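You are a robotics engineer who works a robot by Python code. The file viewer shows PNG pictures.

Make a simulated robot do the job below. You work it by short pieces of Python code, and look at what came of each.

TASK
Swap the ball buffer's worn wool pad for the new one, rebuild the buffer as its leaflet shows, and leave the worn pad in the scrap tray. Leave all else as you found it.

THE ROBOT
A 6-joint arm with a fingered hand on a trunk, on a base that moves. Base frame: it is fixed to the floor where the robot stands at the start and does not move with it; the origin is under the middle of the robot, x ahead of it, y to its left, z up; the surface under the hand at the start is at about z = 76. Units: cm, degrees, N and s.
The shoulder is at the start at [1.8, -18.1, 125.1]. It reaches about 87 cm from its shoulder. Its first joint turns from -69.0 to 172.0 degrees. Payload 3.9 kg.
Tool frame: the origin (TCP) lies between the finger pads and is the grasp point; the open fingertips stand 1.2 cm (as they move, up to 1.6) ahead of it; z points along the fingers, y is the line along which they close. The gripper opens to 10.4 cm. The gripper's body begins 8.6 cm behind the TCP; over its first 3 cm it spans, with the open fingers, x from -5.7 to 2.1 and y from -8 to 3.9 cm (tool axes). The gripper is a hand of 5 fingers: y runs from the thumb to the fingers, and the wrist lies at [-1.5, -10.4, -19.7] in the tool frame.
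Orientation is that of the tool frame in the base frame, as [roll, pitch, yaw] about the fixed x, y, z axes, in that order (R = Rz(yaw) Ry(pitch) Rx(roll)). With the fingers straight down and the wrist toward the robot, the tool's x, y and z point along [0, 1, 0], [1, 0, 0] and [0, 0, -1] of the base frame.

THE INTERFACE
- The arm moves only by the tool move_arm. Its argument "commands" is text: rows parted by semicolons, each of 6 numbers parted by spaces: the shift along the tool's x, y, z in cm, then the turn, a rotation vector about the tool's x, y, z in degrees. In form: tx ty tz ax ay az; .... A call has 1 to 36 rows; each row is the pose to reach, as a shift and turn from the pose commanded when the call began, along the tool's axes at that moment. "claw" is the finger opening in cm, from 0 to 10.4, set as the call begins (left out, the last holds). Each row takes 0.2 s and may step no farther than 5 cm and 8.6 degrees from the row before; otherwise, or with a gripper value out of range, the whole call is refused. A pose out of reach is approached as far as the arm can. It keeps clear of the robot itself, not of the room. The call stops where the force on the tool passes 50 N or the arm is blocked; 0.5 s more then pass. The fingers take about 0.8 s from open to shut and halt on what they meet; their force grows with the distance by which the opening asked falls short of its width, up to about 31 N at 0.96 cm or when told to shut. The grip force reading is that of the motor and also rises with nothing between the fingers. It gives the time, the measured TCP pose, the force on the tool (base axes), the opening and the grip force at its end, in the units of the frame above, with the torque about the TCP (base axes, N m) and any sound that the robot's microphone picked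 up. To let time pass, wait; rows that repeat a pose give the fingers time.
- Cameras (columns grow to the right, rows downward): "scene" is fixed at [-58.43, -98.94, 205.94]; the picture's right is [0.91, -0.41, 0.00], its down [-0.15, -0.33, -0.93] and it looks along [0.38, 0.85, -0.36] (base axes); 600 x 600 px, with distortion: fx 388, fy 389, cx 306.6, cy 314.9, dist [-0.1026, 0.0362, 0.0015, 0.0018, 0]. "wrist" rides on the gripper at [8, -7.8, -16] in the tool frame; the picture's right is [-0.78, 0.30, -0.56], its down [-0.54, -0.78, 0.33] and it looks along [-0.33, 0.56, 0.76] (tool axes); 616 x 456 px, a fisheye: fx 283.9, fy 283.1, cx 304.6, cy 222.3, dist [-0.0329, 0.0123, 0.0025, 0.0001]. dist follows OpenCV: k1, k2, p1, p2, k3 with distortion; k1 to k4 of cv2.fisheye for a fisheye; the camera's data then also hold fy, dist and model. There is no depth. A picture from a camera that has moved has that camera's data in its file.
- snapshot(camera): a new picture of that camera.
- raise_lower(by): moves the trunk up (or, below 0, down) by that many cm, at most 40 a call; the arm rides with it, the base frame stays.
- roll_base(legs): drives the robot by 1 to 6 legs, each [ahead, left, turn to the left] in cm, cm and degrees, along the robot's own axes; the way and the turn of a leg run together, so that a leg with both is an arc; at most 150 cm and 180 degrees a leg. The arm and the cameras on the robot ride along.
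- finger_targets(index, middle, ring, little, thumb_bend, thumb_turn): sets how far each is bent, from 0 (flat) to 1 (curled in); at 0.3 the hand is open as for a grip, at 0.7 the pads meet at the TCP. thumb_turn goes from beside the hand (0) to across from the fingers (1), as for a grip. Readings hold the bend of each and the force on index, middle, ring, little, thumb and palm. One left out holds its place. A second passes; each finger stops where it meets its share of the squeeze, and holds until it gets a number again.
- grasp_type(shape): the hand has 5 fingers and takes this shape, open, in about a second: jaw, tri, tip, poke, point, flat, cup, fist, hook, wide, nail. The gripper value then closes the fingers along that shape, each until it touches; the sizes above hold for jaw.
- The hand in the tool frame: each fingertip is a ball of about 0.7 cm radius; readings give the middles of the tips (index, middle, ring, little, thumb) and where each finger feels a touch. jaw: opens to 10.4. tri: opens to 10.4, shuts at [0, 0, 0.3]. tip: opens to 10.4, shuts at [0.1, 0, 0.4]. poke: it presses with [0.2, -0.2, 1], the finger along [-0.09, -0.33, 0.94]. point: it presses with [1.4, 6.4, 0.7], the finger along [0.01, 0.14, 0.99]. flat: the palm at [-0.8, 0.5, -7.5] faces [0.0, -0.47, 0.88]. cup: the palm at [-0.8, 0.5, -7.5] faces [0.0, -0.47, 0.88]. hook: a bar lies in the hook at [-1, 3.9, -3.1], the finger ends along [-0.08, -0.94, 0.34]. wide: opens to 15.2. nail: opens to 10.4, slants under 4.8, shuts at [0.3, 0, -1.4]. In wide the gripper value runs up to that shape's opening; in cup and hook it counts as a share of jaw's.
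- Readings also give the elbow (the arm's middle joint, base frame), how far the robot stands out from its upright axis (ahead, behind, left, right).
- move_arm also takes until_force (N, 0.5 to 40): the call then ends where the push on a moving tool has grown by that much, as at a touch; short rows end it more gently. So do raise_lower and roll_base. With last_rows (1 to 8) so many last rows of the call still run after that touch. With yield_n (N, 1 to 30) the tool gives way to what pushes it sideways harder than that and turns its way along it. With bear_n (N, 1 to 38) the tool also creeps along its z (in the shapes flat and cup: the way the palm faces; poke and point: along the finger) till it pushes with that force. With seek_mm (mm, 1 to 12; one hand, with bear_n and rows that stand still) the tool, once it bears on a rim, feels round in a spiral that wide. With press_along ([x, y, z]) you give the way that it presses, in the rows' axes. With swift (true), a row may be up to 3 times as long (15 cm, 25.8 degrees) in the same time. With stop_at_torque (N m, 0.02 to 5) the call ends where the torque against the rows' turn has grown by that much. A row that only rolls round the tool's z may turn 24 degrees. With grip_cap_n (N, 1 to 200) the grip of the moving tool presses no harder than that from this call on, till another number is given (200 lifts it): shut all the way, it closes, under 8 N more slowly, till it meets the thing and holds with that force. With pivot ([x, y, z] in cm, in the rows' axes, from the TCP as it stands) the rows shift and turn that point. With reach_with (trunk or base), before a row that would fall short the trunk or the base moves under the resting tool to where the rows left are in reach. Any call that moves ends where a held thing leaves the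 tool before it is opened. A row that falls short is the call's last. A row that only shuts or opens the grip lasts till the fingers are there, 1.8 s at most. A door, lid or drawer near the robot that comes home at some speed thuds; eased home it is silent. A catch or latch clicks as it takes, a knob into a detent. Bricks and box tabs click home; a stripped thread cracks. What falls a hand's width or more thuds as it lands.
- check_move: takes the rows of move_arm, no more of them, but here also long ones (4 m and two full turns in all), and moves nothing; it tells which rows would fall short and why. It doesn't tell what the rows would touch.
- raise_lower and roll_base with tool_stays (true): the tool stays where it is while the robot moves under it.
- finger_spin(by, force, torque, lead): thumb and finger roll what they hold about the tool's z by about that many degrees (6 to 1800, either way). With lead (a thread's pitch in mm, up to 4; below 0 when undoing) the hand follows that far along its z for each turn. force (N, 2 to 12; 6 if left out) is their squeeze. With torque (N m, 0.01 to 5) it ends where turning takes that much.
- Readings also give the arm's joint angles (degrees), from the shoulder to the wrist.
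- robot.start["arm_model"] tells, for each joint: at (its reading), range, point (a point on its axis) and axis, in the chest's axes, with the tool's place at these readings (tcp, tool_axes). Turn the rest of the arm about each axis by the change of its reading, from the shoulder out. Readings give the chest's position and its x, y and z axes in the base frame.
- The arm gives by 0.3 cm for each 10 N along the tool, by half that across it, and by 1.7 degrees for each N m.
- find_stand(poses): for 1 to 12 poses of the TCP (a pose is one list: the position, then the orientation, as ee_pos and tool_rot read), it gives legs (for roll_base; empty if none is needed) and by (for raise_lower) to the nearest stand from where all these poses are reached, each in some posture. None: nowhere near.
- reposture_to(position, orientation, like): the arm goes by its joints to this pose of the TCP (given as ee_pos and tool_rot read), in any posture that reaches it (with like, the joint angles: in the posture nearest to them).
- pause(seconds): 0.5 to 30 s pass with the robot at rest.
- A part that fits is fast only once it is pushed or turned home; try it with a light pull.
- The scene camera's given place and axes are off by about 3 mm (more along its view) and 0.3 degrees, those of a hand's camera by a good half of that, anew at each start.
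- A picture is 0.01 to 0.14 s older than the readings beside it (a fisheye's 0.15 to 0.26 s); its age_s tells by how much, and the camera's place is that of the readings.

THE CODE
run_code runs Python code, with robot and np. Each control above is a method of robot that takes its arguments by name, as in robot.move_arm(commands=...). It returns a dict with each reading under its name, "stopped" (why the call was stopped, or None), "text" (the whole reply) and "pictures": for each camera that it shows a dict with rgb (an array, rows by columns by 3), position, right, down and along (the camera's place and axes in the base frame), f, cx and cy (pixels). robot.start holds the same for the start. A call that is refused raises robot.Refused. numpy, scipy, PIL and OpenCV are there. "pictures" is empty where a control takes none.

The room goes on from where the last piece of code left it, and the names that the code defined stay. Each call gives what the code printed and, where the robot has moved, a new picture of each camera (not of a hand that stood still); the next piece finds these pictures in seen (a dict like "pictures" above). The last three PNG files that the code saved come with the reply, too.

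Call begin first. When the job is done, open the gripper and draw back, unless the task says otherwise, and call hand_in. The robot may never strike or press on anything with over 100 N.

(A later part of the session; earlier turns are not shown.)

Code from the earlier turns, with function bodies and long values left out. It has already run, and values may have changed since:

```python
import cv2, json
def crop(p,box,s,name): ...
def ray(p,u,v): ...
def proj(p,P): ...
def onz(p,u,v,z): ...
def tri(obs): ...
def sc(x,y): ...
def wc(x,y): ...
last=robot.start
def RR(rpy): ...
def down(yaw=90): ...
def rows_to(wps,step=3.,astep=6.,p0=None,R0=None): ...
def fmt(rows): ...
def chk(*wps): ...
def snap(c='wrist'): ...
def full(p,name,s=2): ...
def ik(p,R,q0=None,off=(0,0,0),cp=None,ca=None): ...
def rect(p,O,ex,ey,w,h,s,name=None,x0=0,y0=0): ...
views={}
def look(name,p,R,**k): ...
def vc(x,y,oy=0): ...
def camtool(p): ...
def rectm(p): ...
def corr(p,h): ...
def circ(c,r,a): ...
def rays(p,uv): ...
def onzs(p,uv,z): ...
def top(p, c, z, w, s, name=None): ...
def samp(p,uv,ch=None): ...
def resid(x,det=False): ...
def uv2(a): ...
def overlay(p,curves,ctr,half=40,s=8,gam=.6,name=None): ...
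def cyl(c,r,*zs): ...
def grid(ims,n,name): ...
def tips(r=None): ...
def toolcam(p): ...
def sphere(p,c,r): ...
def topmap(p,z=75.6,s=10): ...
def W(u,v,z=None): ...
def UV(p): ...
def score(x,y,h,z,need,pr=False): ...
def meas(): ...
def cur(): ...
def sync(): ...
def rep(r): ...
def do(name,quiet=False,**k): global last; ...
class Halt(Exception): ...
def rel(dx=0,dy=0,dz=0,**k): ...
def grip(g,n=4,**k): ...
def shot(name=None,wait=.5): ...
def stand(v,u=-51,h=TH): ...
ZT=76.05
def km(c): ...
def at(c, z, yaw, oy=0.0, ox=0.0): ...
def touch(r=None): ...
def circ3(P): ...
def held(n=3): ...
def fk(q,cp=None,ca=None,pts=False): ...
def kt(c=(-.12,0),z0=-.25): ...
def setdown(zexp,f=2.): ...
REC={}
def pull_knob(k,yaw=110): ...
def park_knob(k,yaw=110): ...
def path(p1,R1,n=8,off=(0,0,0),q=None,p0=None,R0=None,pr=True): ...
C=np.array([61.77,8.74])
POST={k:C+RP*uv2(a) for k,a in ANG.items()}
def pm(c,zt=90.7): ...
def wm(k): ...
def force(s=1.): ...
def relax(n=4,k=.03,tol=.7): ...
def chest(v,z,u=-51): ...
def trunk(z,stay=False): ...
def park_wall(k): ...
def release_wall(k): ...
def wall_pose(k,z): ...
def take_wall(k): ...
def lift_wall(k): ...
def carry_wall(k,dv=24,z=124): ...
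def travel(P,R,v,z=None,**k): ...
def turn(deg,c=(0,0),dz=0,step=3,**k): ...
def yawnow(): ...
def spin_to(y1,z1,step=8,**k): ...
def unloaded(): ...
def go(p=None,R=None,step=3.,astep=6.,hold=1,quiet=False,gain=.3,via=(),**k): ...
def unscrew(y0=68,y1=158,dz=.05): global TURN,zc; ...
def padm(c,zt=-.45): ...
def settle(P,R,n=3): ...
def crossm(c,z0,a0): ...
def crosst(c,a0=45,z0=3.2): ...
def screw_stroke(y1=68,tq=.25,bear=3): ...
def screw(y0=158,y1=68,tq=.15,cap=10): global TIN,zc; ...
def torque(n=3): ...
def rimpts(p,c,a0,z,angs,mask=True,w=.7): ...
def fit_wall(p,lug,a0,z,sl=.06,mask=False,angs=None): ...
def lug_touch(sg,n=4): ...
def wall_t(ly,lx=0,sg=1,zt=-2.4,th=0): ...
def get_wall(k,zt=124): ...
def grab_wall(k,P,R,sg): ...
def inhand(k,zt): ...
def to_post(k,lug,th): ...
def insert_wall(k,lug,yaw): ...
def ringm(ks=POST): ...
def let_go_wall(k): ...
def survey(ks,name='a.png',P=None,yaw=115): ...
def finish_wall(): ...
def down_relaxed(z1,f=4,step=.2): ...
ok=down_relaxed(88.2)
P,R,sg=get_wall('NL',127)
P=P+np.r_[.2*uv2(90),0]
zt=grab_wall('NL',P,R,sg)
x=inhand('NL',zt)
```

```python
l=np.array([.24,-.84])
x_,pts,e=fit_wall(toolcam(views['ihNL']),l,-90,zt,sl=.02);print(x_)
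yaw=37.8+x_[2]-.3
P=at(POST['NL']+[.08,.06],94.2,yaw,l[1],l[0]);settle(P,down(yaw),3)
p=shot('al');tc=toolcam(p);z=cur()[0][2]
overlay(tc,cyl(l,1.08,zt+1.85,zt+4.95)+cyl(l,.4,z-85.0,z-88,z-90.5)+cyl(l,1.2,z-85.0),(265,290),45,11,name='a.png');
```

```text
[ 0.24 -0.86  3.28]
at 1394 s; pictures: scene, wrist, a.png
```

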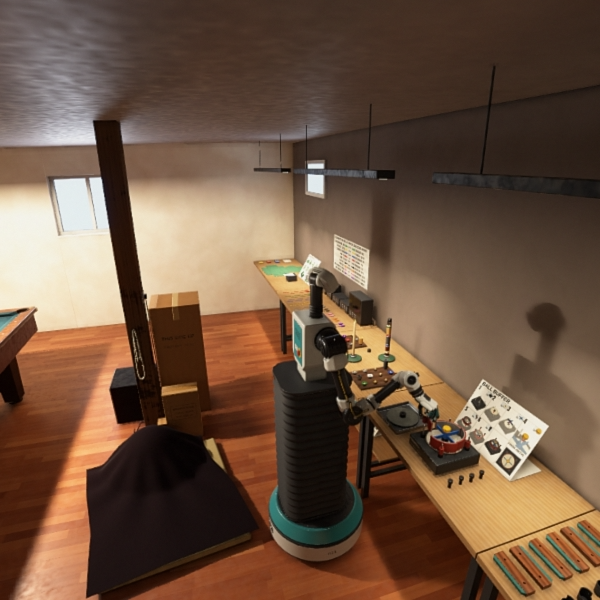

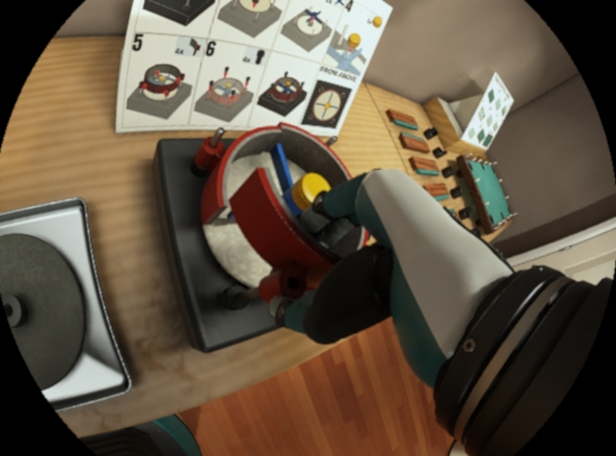

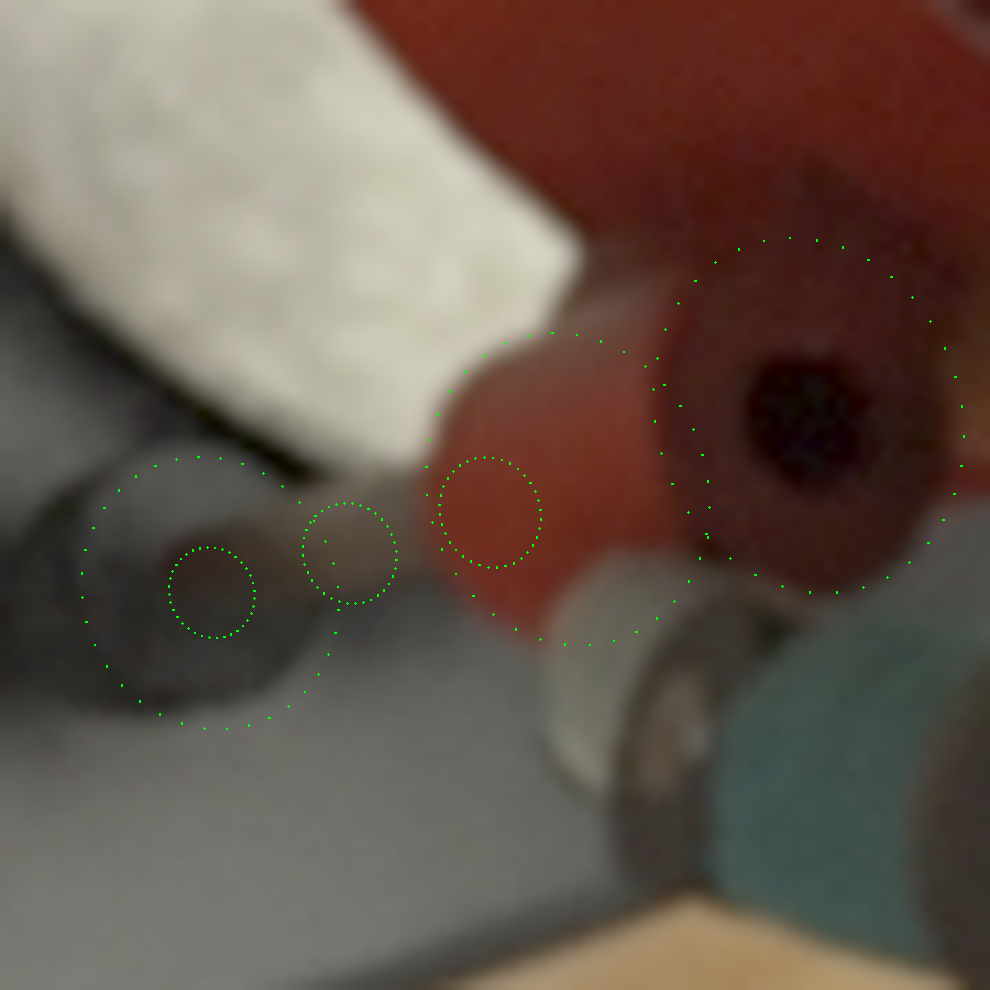

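```python
rel(.19,-.01,0,quiet=True,gain=0)
r=go(np.r_[cur()[0][:2],92.2],None,step=.1,until_force=3,hold=0,gain=.1);print(force())
if not r['stopped']:
    relax(n=3,tol=1.)
    ok=down_relaxed(88.2,step=.15);print(ok)
    if ok:
        r=go(np.r_[cur()[0][:2],86.8],None,step=.08,until_force=6,hold=0,gain=.15);print(force(),last['ee_pos'])
```

```text
pos [56.01, 16.24, 92.22] rot [-180.0, 0.2, 40.7] F [-0.5, -0.6, -0.6] T [-0.04, 0.01, 0.02] gap 2.75 ff [7.9, 6.1, 0.1, 0.0, 12.8, 0.1] stop None
[-0.47 -1.35 -0.03]
relaxed 1 [-0.83 -0.15 -0.92]
[56.03, 16.23, 88.29] [ 0.04 -0.58 -0.64]
True
pos [56.04, 16.16, 87.32] rot [-180.0, 0.2, 40.7] F [-1.9, -1.3, 2.8] T [0.02, 0.02, 0.04] gap 2.82 ff [8.7, 5.6, 0.0, 0.1, 14.2, 0.1] stop stopped in row 18: the force on the tool changed by as much as was asked; the commanded pose now lies on the row's line, as far along as the tool got
   >> stopped in row 18: the force on the tool changed by as much as was asked; the commanded pose now lies on the row's line, as far along as the tool got
[-1.5  -1.16  1.72] [56.04, 16.17, 87.32]
at 1415 s; pictures: scene, wrist
```

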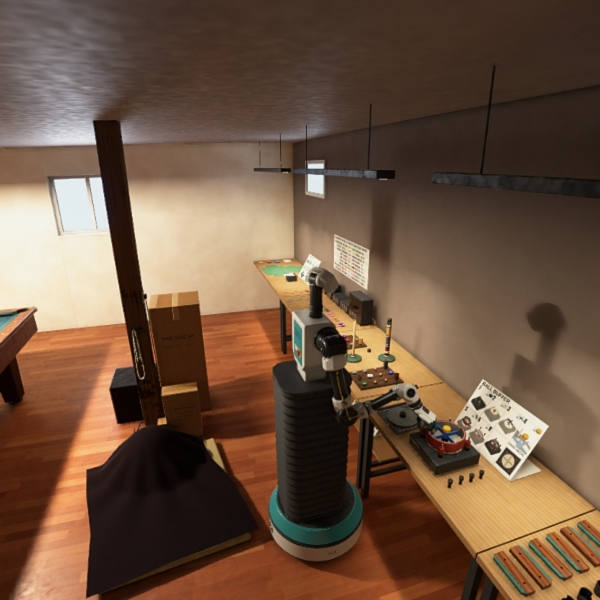

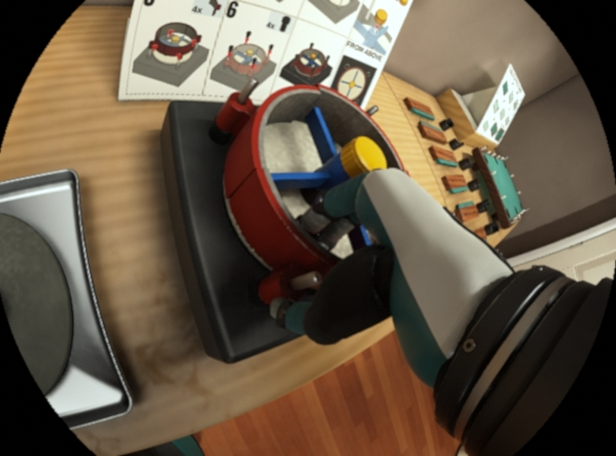

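```python
let_go_wall('NL')
go(np.r_[cur()[0][:2],97],down(90),quiet=True)
stand(30)
survey(['FL','NL','NR','FR'],P=np.r_[C+[4,-8.5],97],yaw=110)
```

```text
released, tool frame [ 0.08 -1.05] [ 0.08 -0.97  1.66] 35 0.013888617466614154 yaw 40.7
base [15.46, 44.69, -6.5] tcp [54.66, 5.17, 96.92] None
FL [0.07 0.05] angle -0.9 57 0.018
NL [-0.01  0.01] angle 1.1 57 0.014
NR [0.15 0.1 ] angle -0.5 57 0.011
FR [-0.04  0.07] angle -4.3 57 0.013
at 1429 s; pictures: scene, wrist, a.png
```

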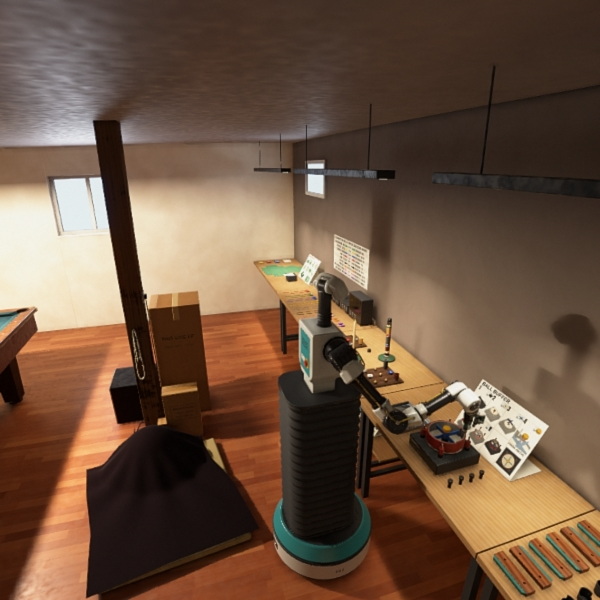

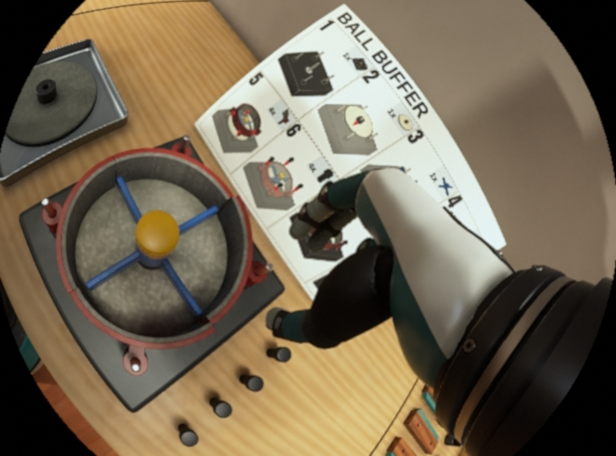

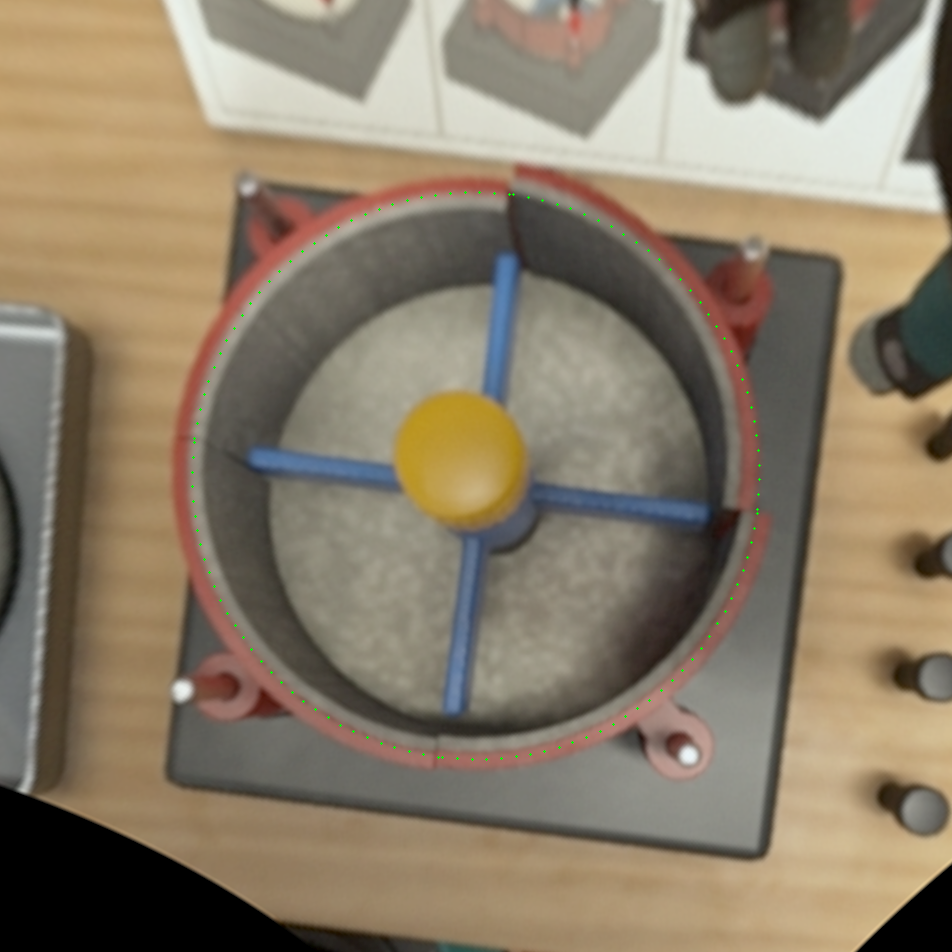

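```python
pc=POST['FR']+[.1,.08]
go(at(pc,95,35.5,.7),down(35.5),step=2,astep=5,quiet=True,claw=5.2)
settle(at(pc,93,35.5,.7),down(35.5),2)
r=go(at(pc,87.5,35.5,.7),down(35.5),step=.6,until_force=3);assert not r['stopped']
grip(0,n=7,grip_cap_n=8,quiet=True);print(force(),touch())
def wall_angle(k,name='a.png'):
    lug=lug_touch(1,2)+[0,.06];p=shot('tw');x_,pts,e=fit_wall(toolcam(p),lug,90,cur()[0][2]-89.95);yw=last['tool_rot'][2]
    a=(yw-37.8)-(x_[2]-.5);print('lug',lug,x_,'yaw',yw,'angle',round(a,1));crop(p,(150,230,410,410),4,name);return a,lug
a,lug=wall_angle('FR')
```

```text
pos [67.74, 1.07, 87.31] rot [179.9, -0.1, 35.7] F [-0.4, -0.2, 0.2] T [-0.02, 0.01, -0.03] gap 5.14 ff [0.1, 0.0, 0.0, 0.1, 0.0, 0.0] stop None
[-0.21  0.39 -0.11] [[0.77, 1.45, 0.41], [-0.56, 1.48, 0.39], None, None, [-0.01, -1.78, 0.38]]
lug [0.09 0.63] [0.09 0.75 0.48] yaw 35.5 angle -2.3
at 1442 s; pictures: scene, wrist, a.png
```

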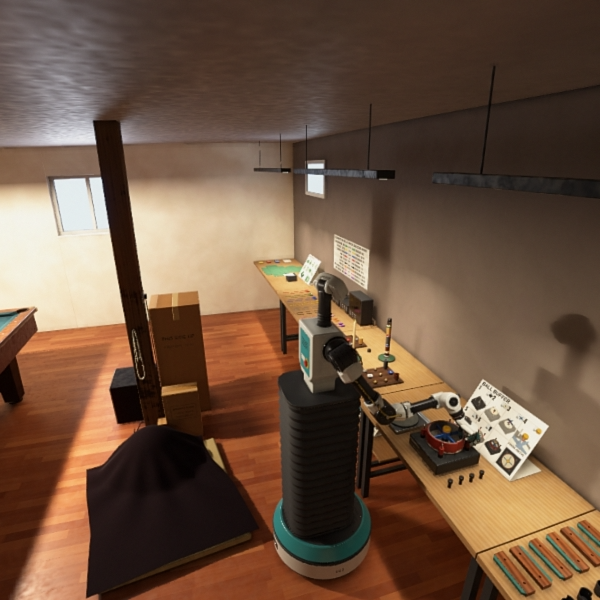

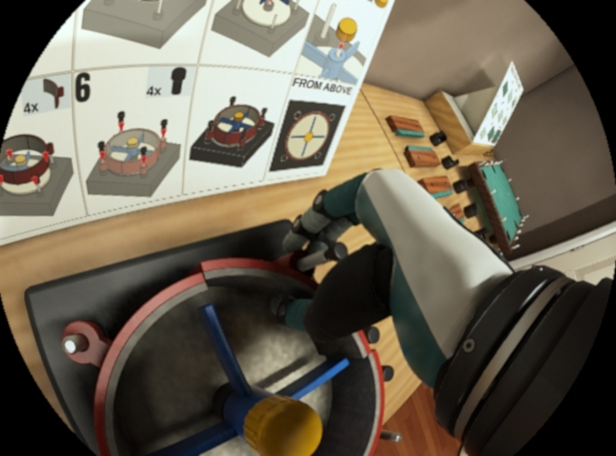

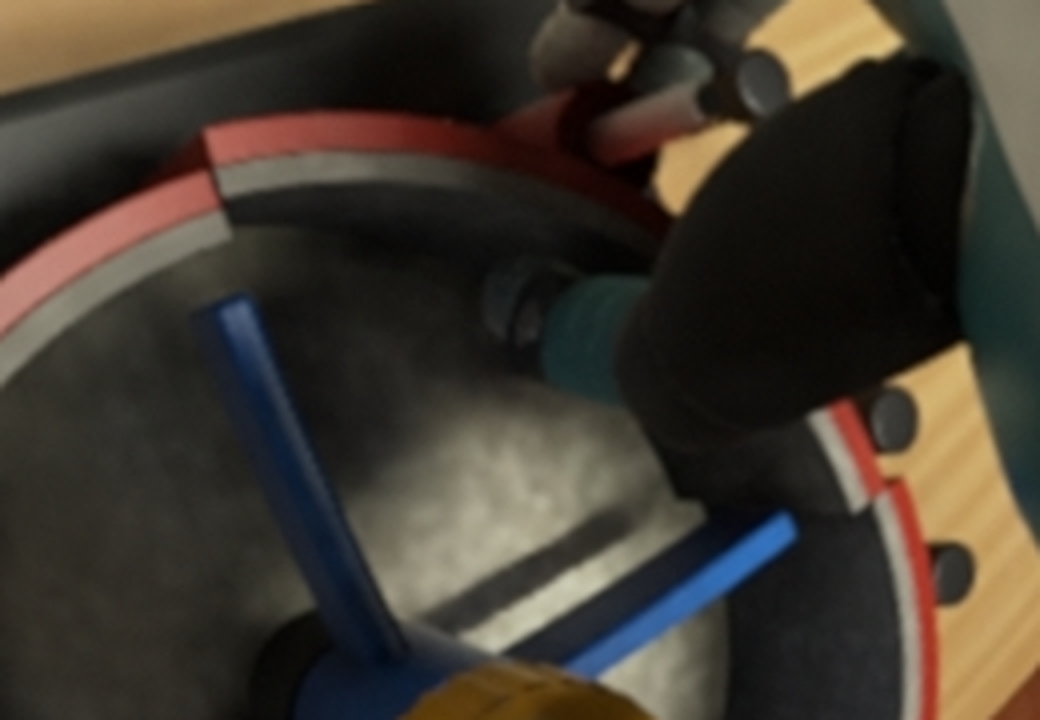

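```python
turn(3.3,lug,step=.8,gain=.1);print(force())
a,lug=wall_angle('FR')
```

```text
pos [67.73, 1.04, 87.32] rot [-179.6, 0.0, 38.5] F [0.2, 1.4, -0.1] T [0.01, 0.0, 0.0] gap 2.75 ff [2.5, 2.8, 0.0, 0.0, 6.0, 0.0] stop None
[-0.51  0.45 -0.02]
lug [-0.01  0.61] [-0.01  0.75  1.22] yaw 38.4 angle -0.1
at 1446 s; pictures: scene, wrist, a.png
```

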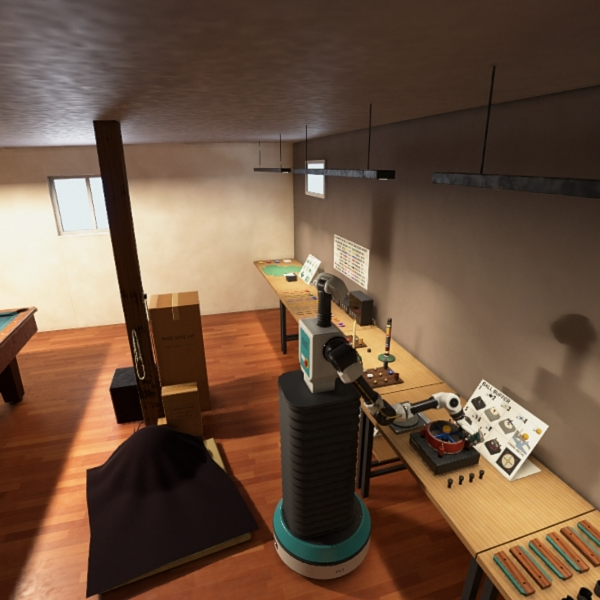

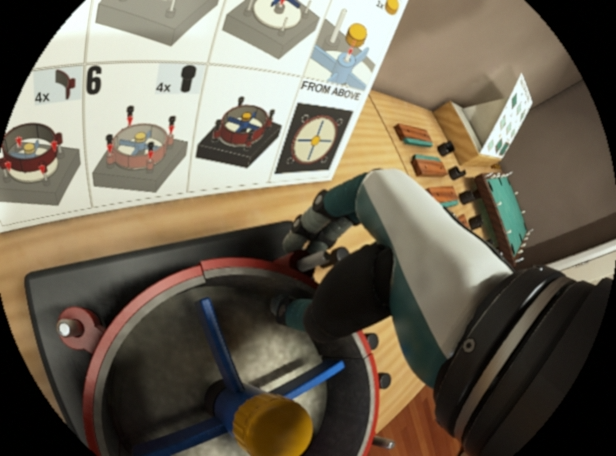

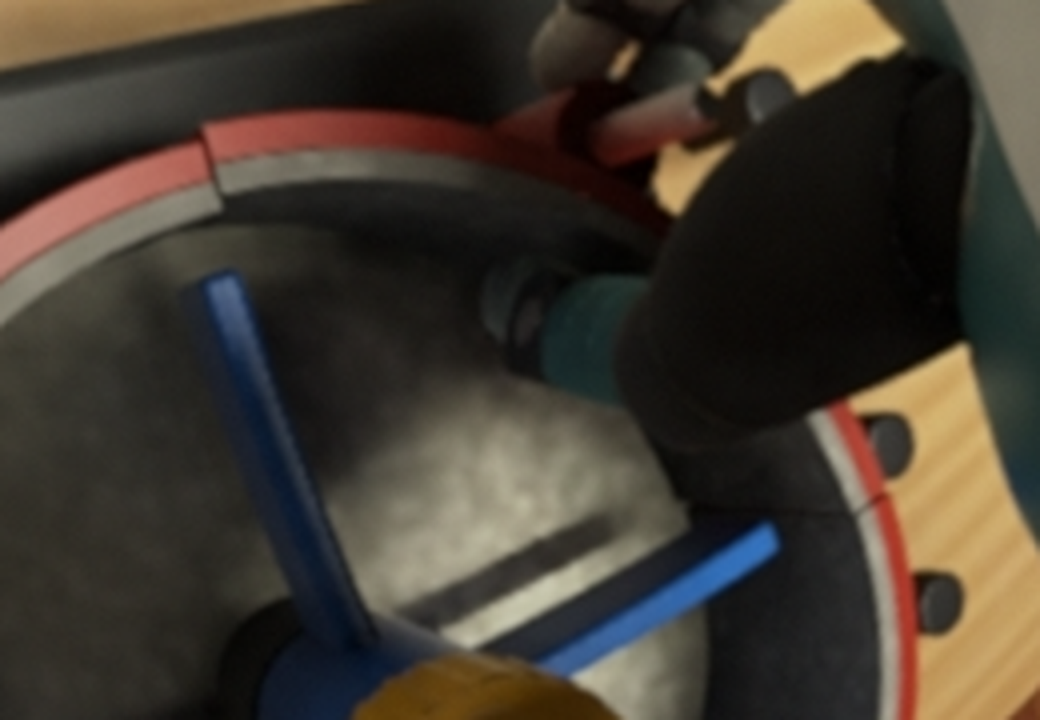

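```python
turn(.7,lug,step=.35,gain=.1,quiet=True)
let_go_wall('FR')
survey(['FL','NL','NR','FR'],P=np.r_[C+[4,-8.5],97],yaw=110)
```

```text
released, tool frame [-0.12  0.65] [-0.12  0.54  1.97] 35 0.01947918192640498 yaw 39.5
FL [0.05 0.04] angle -0.5 57 0.018
NL [ 0.02 -0.02] angle 0.9 57 0.012
NR [0.11 0.07] angle -0.9 57 0.01
FR [-0.03  0.04] angle 0.5 57 0.015
at 1458 s; pictures: scene, wrist, a.png
```

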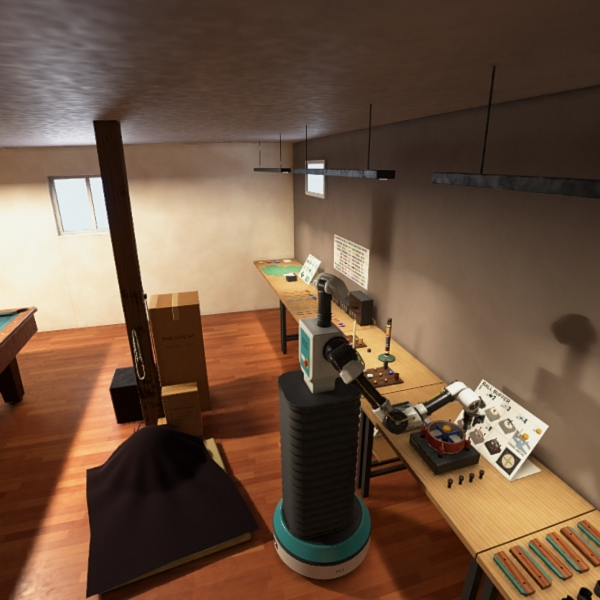

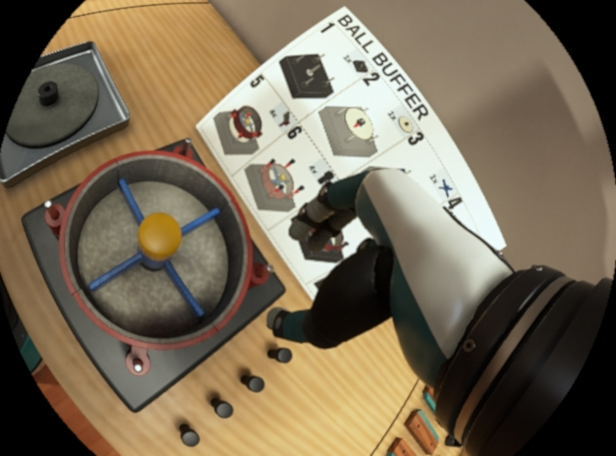

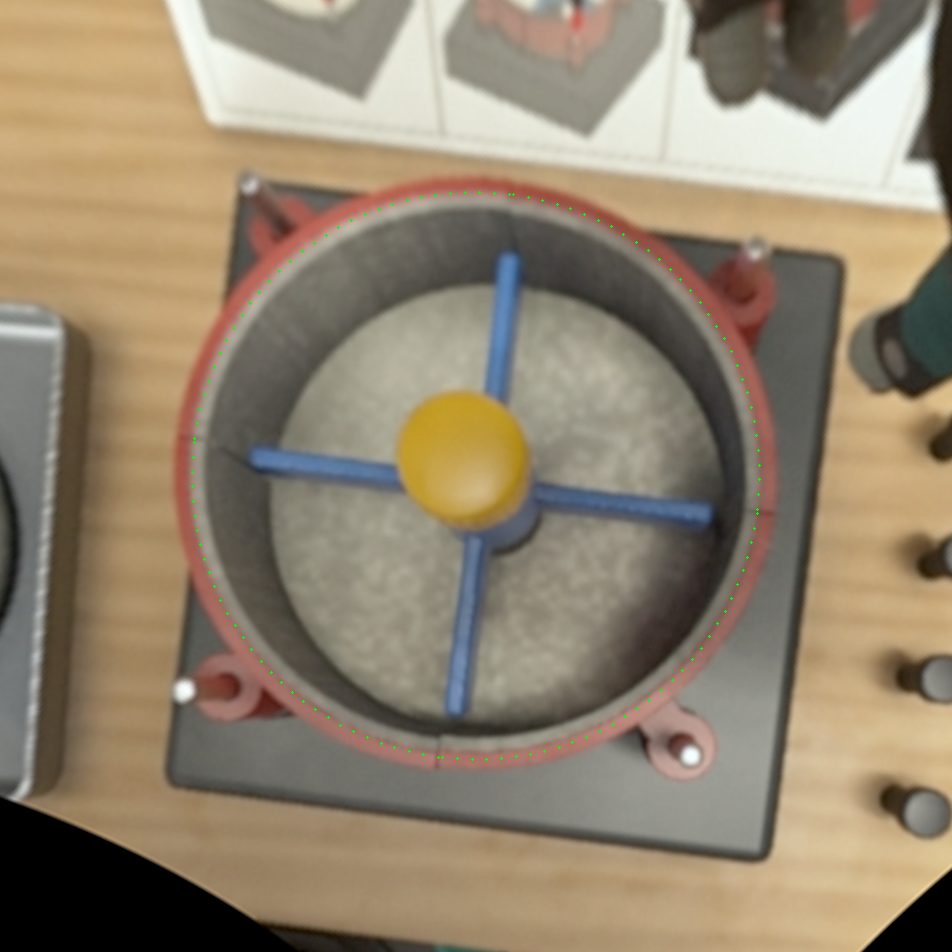

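```python
def pick_knob(k,yaw=105,v=20,zt=128):
    c=REC['k'+k]['park']+[.05,.03];R=down(yaw)
    p,_=cur()
    if p[2]<96: go(np.r_[p[:2],97],quiet=True)
    travel(at(W(0,v-28),97,yaw),R,v,claw=4.0) if abs(UV(last['robot x, y, heading'])[1]-v)>2 else None
    go(at(W(0,-19),96,yaw),R,step=2,quiet=True,claw=4.0)
    go(at(c,86,yaw),R,step=2,quiet=True)
    settle(at(c,83.5,yaw),R,2)
    p=shot('kp'+k);tc=toolcam(p);z=cur()[0][2]
    # locate the knob in the tool frame from its dark outline
    g=p['rgb'].astype(float).mean(2);best=None
    def sil(l):
        pts=proj(tc,np.vstack(cyl(l,1.05,z-ZT-3.95,z-ZT-2.7)));a=cv2.convexHull((pts*8).astype(np.int32))
        pts=proj(tc,np.vstack(cyl(l,.7,z-ZT,z-ZT-2.7)));b=cv2.convexHull((pts*8).astype(np.int32))
        m=np.zeros((456,616),np.uint8);cv2.fillConvexPoly(m,a,255,cv2.LINE_AA,3);cv2.fillConvexPoly(m,b,255,cv2.LINE_AA,3);return m
    rch=p['rgb'][...,0].astype(float)-p['rgb'][...,2]
    for lx in np.arange(-.6,.61,.05):
        for ly in np.arange(-.6,.61,.05):
            m=sil((lx,ly))[255:315,230:300]/255.;s_=(m*rch[255:315,230:300]).sum()/m.sum()
            if best is None or s_<best[0]: best=(s_,lx,ly)
    l=np.array(best[1:]);print('knob in tool frame',l)
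    a=overlay(tc,cyl(l,1.05,z-ZT-3.95,z-ZT-2.7)+cyl(l,.7,z-ZT),(268,285),35,7)
    assert np.abs(l).max()<.5
    P=cur()[0]+R.apply([l[0]+.02,l[1]-.05,0]);go(P,R,quiet=True,gain=0)
    r=go(np.r_[P[:2],79.72],R,step=.5,until_force=2.5,quiet=True,gain=.1);assert not r['stopped']
    grip(0,n=9,grip_cap_n=5,quiet=True);grip(0,n=3,grip_cap_n=14,quiet=True)
    held(1);zg=cur()[0][2]
    rel(dz=3,step=.6,quiet=True)
    c,w=held(3);p=shot('kh'+k);b=overlay(toolcam(p),kt(c,zg-ZT-3.95),(283,275),35,7)
    grid([a,b],2,'a.png');return c,zg-ZT
c,hk=pick_knob('NL')
```

```text
base [13.43, 34.77, -6.9] tcp [60.19, 0.83, 97.1] None
knob in tool frame [0.15 0.05]
held: c [-0.11 -0.1 ] r 1.03 z [0.36 0.4  0.3 ] world [50.29 -8.69 79.3 ] F [0.21 0.36 0.11] ff [5.3, 6.0, 0.1, 0.0, 9.8, 0.1]
held: c [-0.09 -0.13] r 1.08 z [0.4  0.37 0.29] world [50.07 -8.65 82.33] F [-0.06  0.15  0.04] ff [5.0, 5.8, 0.1, 0.0, 9.9, 0.0]
at 1479 s; pictures: scene, wrist, a.png
```

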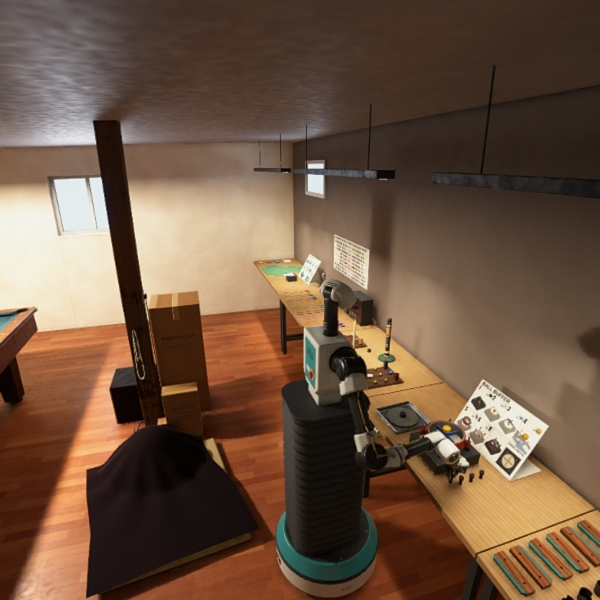

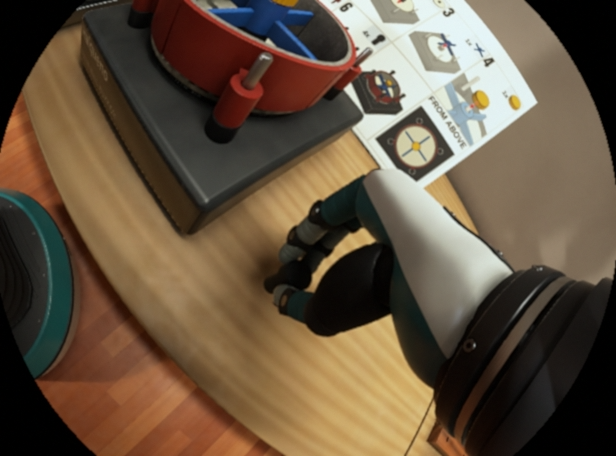

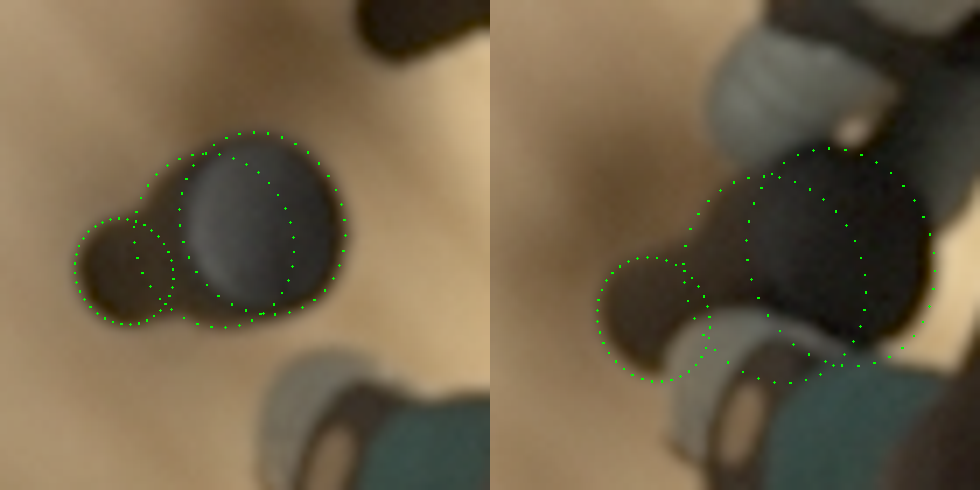

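```python
def hover_knob(k,c,hk,yaw=115,v=32):
    R=down(yaw)
    go(np.r_[cur()[0][:2],90],None,step=2,quiet=True)
    go(at(W(0,-19),99,105),down(105),step=2,quiet=True)
    vb=UV(last['robot x, y, heading'])[1]
    if abs(vb-v)>2: travel(at(REC['k'+k]['post'],99,yaw),R,v)
    go(at(REC['k'+k]['post'],99,yaw),R,step=2,quiet=True)
    P=at(REC['k'+k]['post'],96.9,yaw,c[1],c[0]);settle(P,R,3)
    return knob_view(c,hk)
def knob_view(c,hk):
    c2,w=held(3);p=shot('kv');tc=toolcam(p);z=cur()[0][2];l=(c+c2)/2+[0,.06]
    overlay(tc,cyl(l,.72,hk)+cyl(l,.4,z-90.55)+cyl(l,.47,z-88.1)+cyl(l,1.08,z-88.1),(258,288),32,15,name='a.png');return l
l=hover_knob('NL',c,hk)
```

```text
base [15.32, 47.01, -6.3] tcp [55.57, 17.16, 99.09] None
held: c [-0.12 -0.15] r 1.07 z [0.43 0.37 0.35] world [55.36 17.06 96.37] F [-0.22  0.08 -0.09] ff [4.2, 4.4, 0.0, 0.0, 9.1, 0.0]
at 1492 s; pictures: scene, wrist, a.png
```

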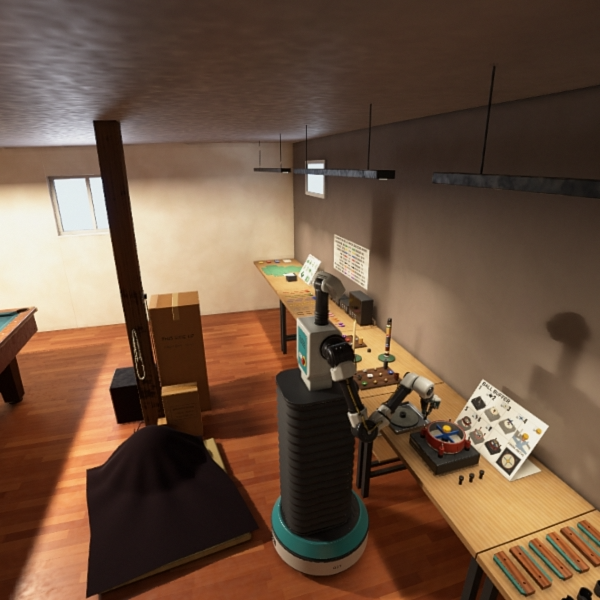

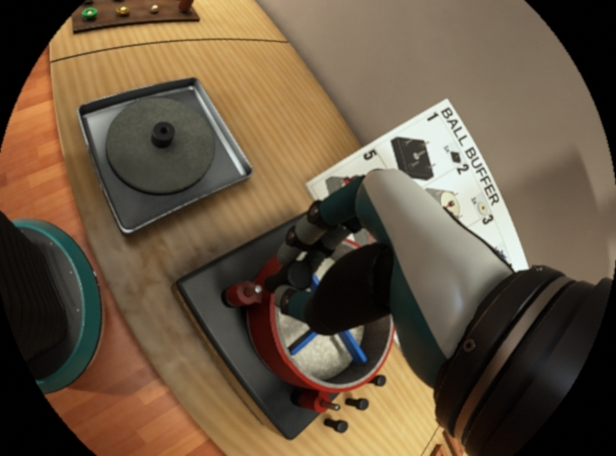

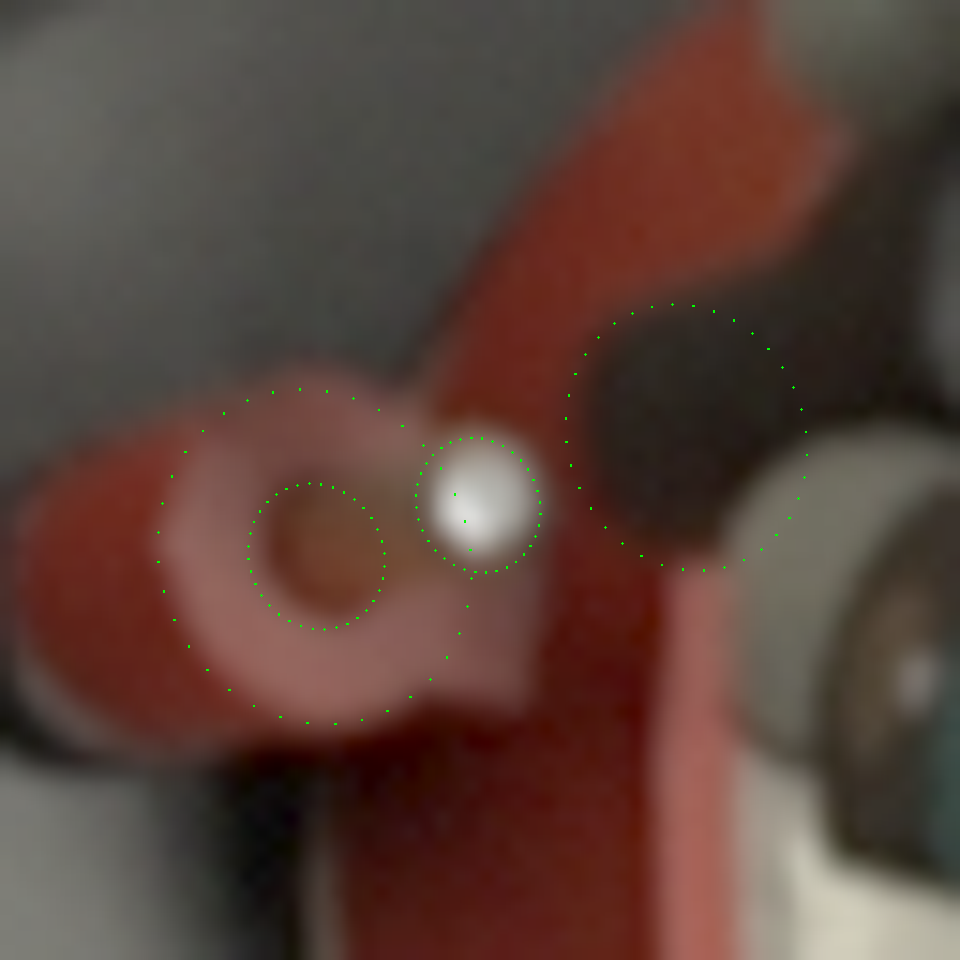

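```python
def put_knob(hk):
    xy=cur()[0][:2];zf=88.1+hk
    go(np.r_[xy,zf+3.2],None,step=.6,quiet=True,gain=.1)
    r=go(np.r_[xy,zf+1.6],None,step=.08,until_force=3,hold=0,gain=.1);F=force();print(F)
    if r['stopped']: return False
    relax(n=3,tol=1.)
    r=go(np.r_[cur()[0][:2],zf+.5],None,step=.1,until_force=4,hold=0,gain=.1);F=force();print(F)
    if r['stopped']: return False
    grip(0,n=2,grip_cap_n=22,quiet=True)
    r=go(np.r_[cur()[0][:2],zf-.9],None,step=.06,until_force=14,hold=0,gain=.1);F=force();print(F,last['ee_pos'],touch())
    return 'click' in r['text']
print(put_knob(hk),hk)
```

```text
pos [55.33, 17.23, 93.39] rot [-179.9, -0.1, 115.2] F [0.7, 0.3, 0.5] T [-0.02, -0.03, -0.04] gap 1.21 ff [6.4, 5.8, 0.1, 0.1, 9.4, 0.0] stop None
[ 0.45 -0.08  0.19]
relaxed 0 [ 0.7   0.27 -0.17]
pos [55.37, 17.29, 92.27] rot [-179.9, 0.0, 115.2] F [0.8, 0.0, -0.1] T [0.0, -0.05, 0.0] gap 1.22 ff [5.5, 6.3, 0.0, 0.0, 9.5, 0.1] stop None
[ 1.   -0.24  0.66]
pos [55.47, 17.21, 91.3] rot [179.8, 0.1, 115.2] F [-0.7, -2.0, 10.2] T [-0.04, 0.02, 0.04] gap 1.08 ff [10.4, 12.8, 0.0, 0.0, 23.3, 0.0] stop None
   >> heard: snap
[ 0.26 -2.21 10.85] [55.47, 17.21, 91.3] [[0.64, 0.64, 0.38], [-0.76, 0.92, 0.39], None, None, [-0.07, -1.17, 0.31]]
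False 3.6650000000000063
at 1510 s; pictures: scene, wrist
```

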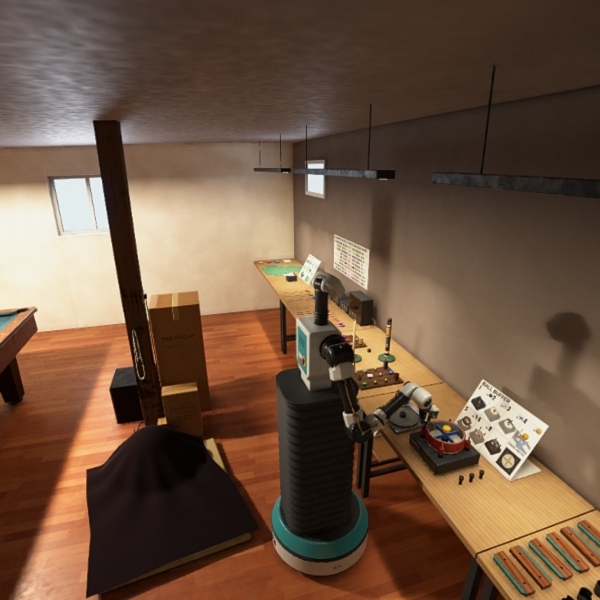

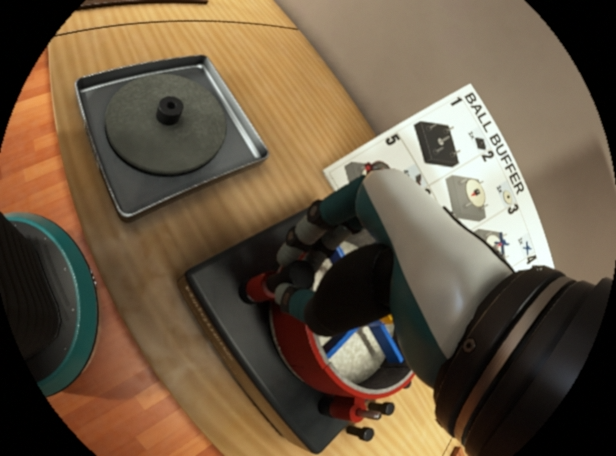

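```python
def leave_knob(k):
    rel(dz=.45,step=.15,quiet=True,gain=0);print(force())
    grip(0,n=2,grip_cap_n=3,quiet=True);grip(4,n=3,quiet=True)
    rel(dz=5.5,step=1,quiet=True)
    p=shot('kd'+k);overlay(p,km(POST[k]),np.r_[POST[k],89],50,8,name='c.png')
leave_knob('NL')
c,hk=pick_knob('FL',v=22)
import shutil;shutil.copy('a.png','b.png')
l=hover_knob('FL',c,hk)
```

```text
[ 1.3  -1.28  3.63]
base [13.64, 36.97, -6.4] tcp [60.89, 3.03, 96.91] None
knob in tool frame [0.05 0.05]
held: c [-0.14 -0.06] r 1.07 z [0.37 0.43 0.33] world [55.64 -9.34 79.59] F [-0.39 -0.11  0.14] ff [4.7, 6.5, 0.0, 0.0, 9.9, 0.0]
held: c [-0.13 -0.02] r 1.04 z [0.39 0.39 0.28] world [55.78 -9.29 82.41] F [-0.19  0.08 -0.05] ff [4.6, 6.6, 0.0, 0.0, 9.9, 0.0]
base [15.38, 46.71, -6.8] tcp [70.35, 14.92, 99.02] None
held: c [-0.14 -0.07] r 1.06 z [0.39 0.47 0.3 ] world [69.95 15.16 96.75] F [-0.12 -0.09 -0.19] ff [4.4, 5.1, 0.1, 0.0, 9.5, 0.0]
at 1552 s; pictures: scene, wrist, c.png, b.png, a.png
```

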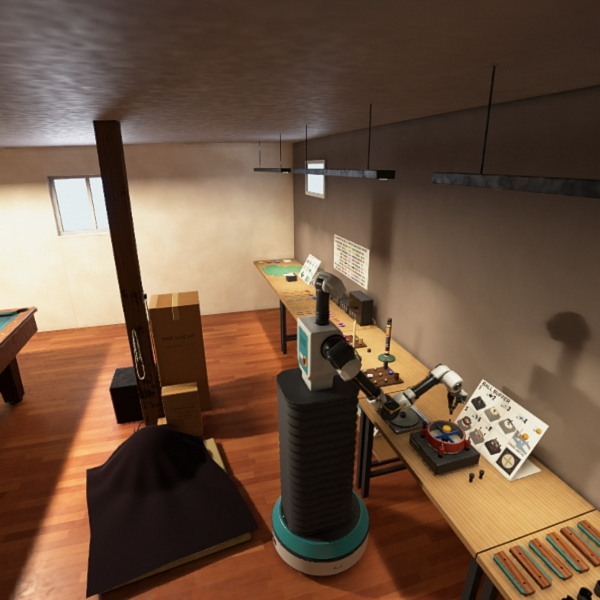

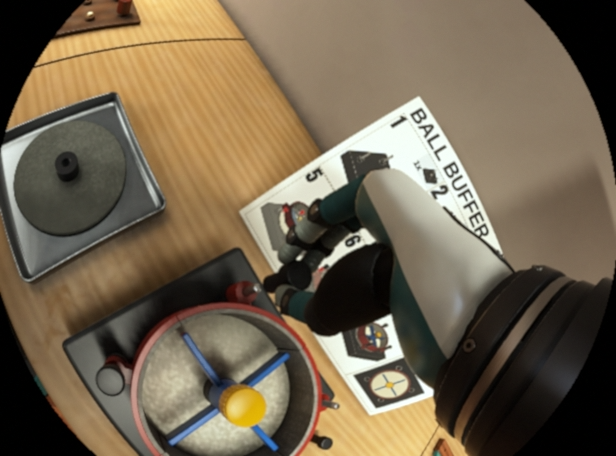

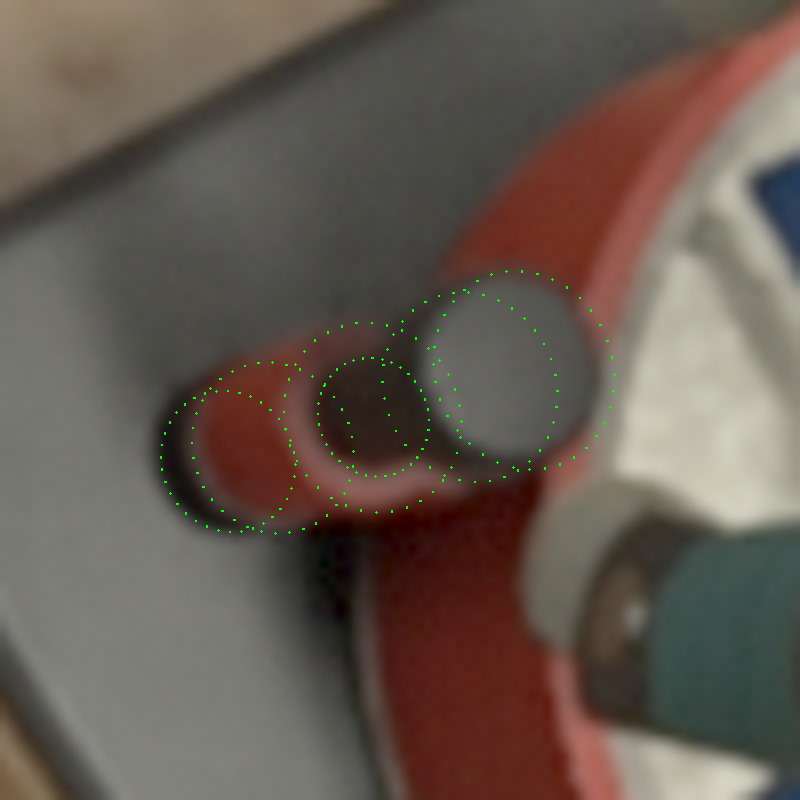

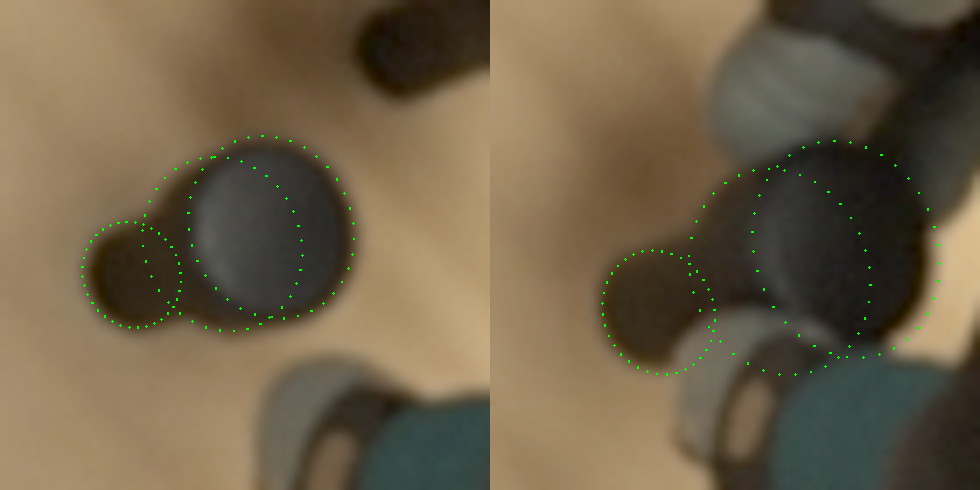

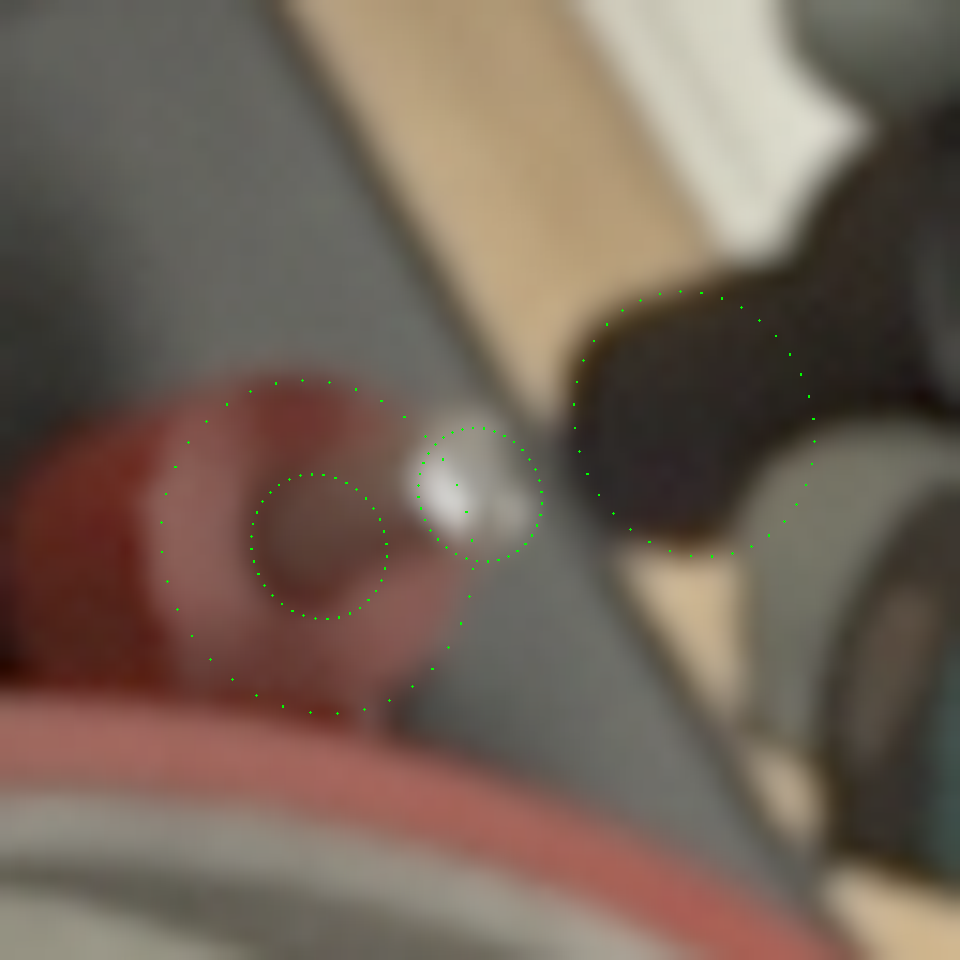

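```python
put_knob(hk)
```

```text
pos [70.09, 15.24, 94.12] rot [179.8, 0.1, 115.0] F [0.1, -0.8, -0.9] T [0.01, 0.0, -0.03] gap 1.22 ff [5.0, 5.3, 0.0, 0.0, 9.8, 0.1] stop stopped in row 14: the force on the tool changed by as much as was asked; the commanded pose now lies on the row's line, as far along as the tool got
   >> stopped in row 14: the force on the tool changed by as much as was asked; the commanded pose now lies on the row's line, as far along as the tool got
[-0.12 -0.19 -0.01]
at 1557 s; pictures: scene, wrist
```

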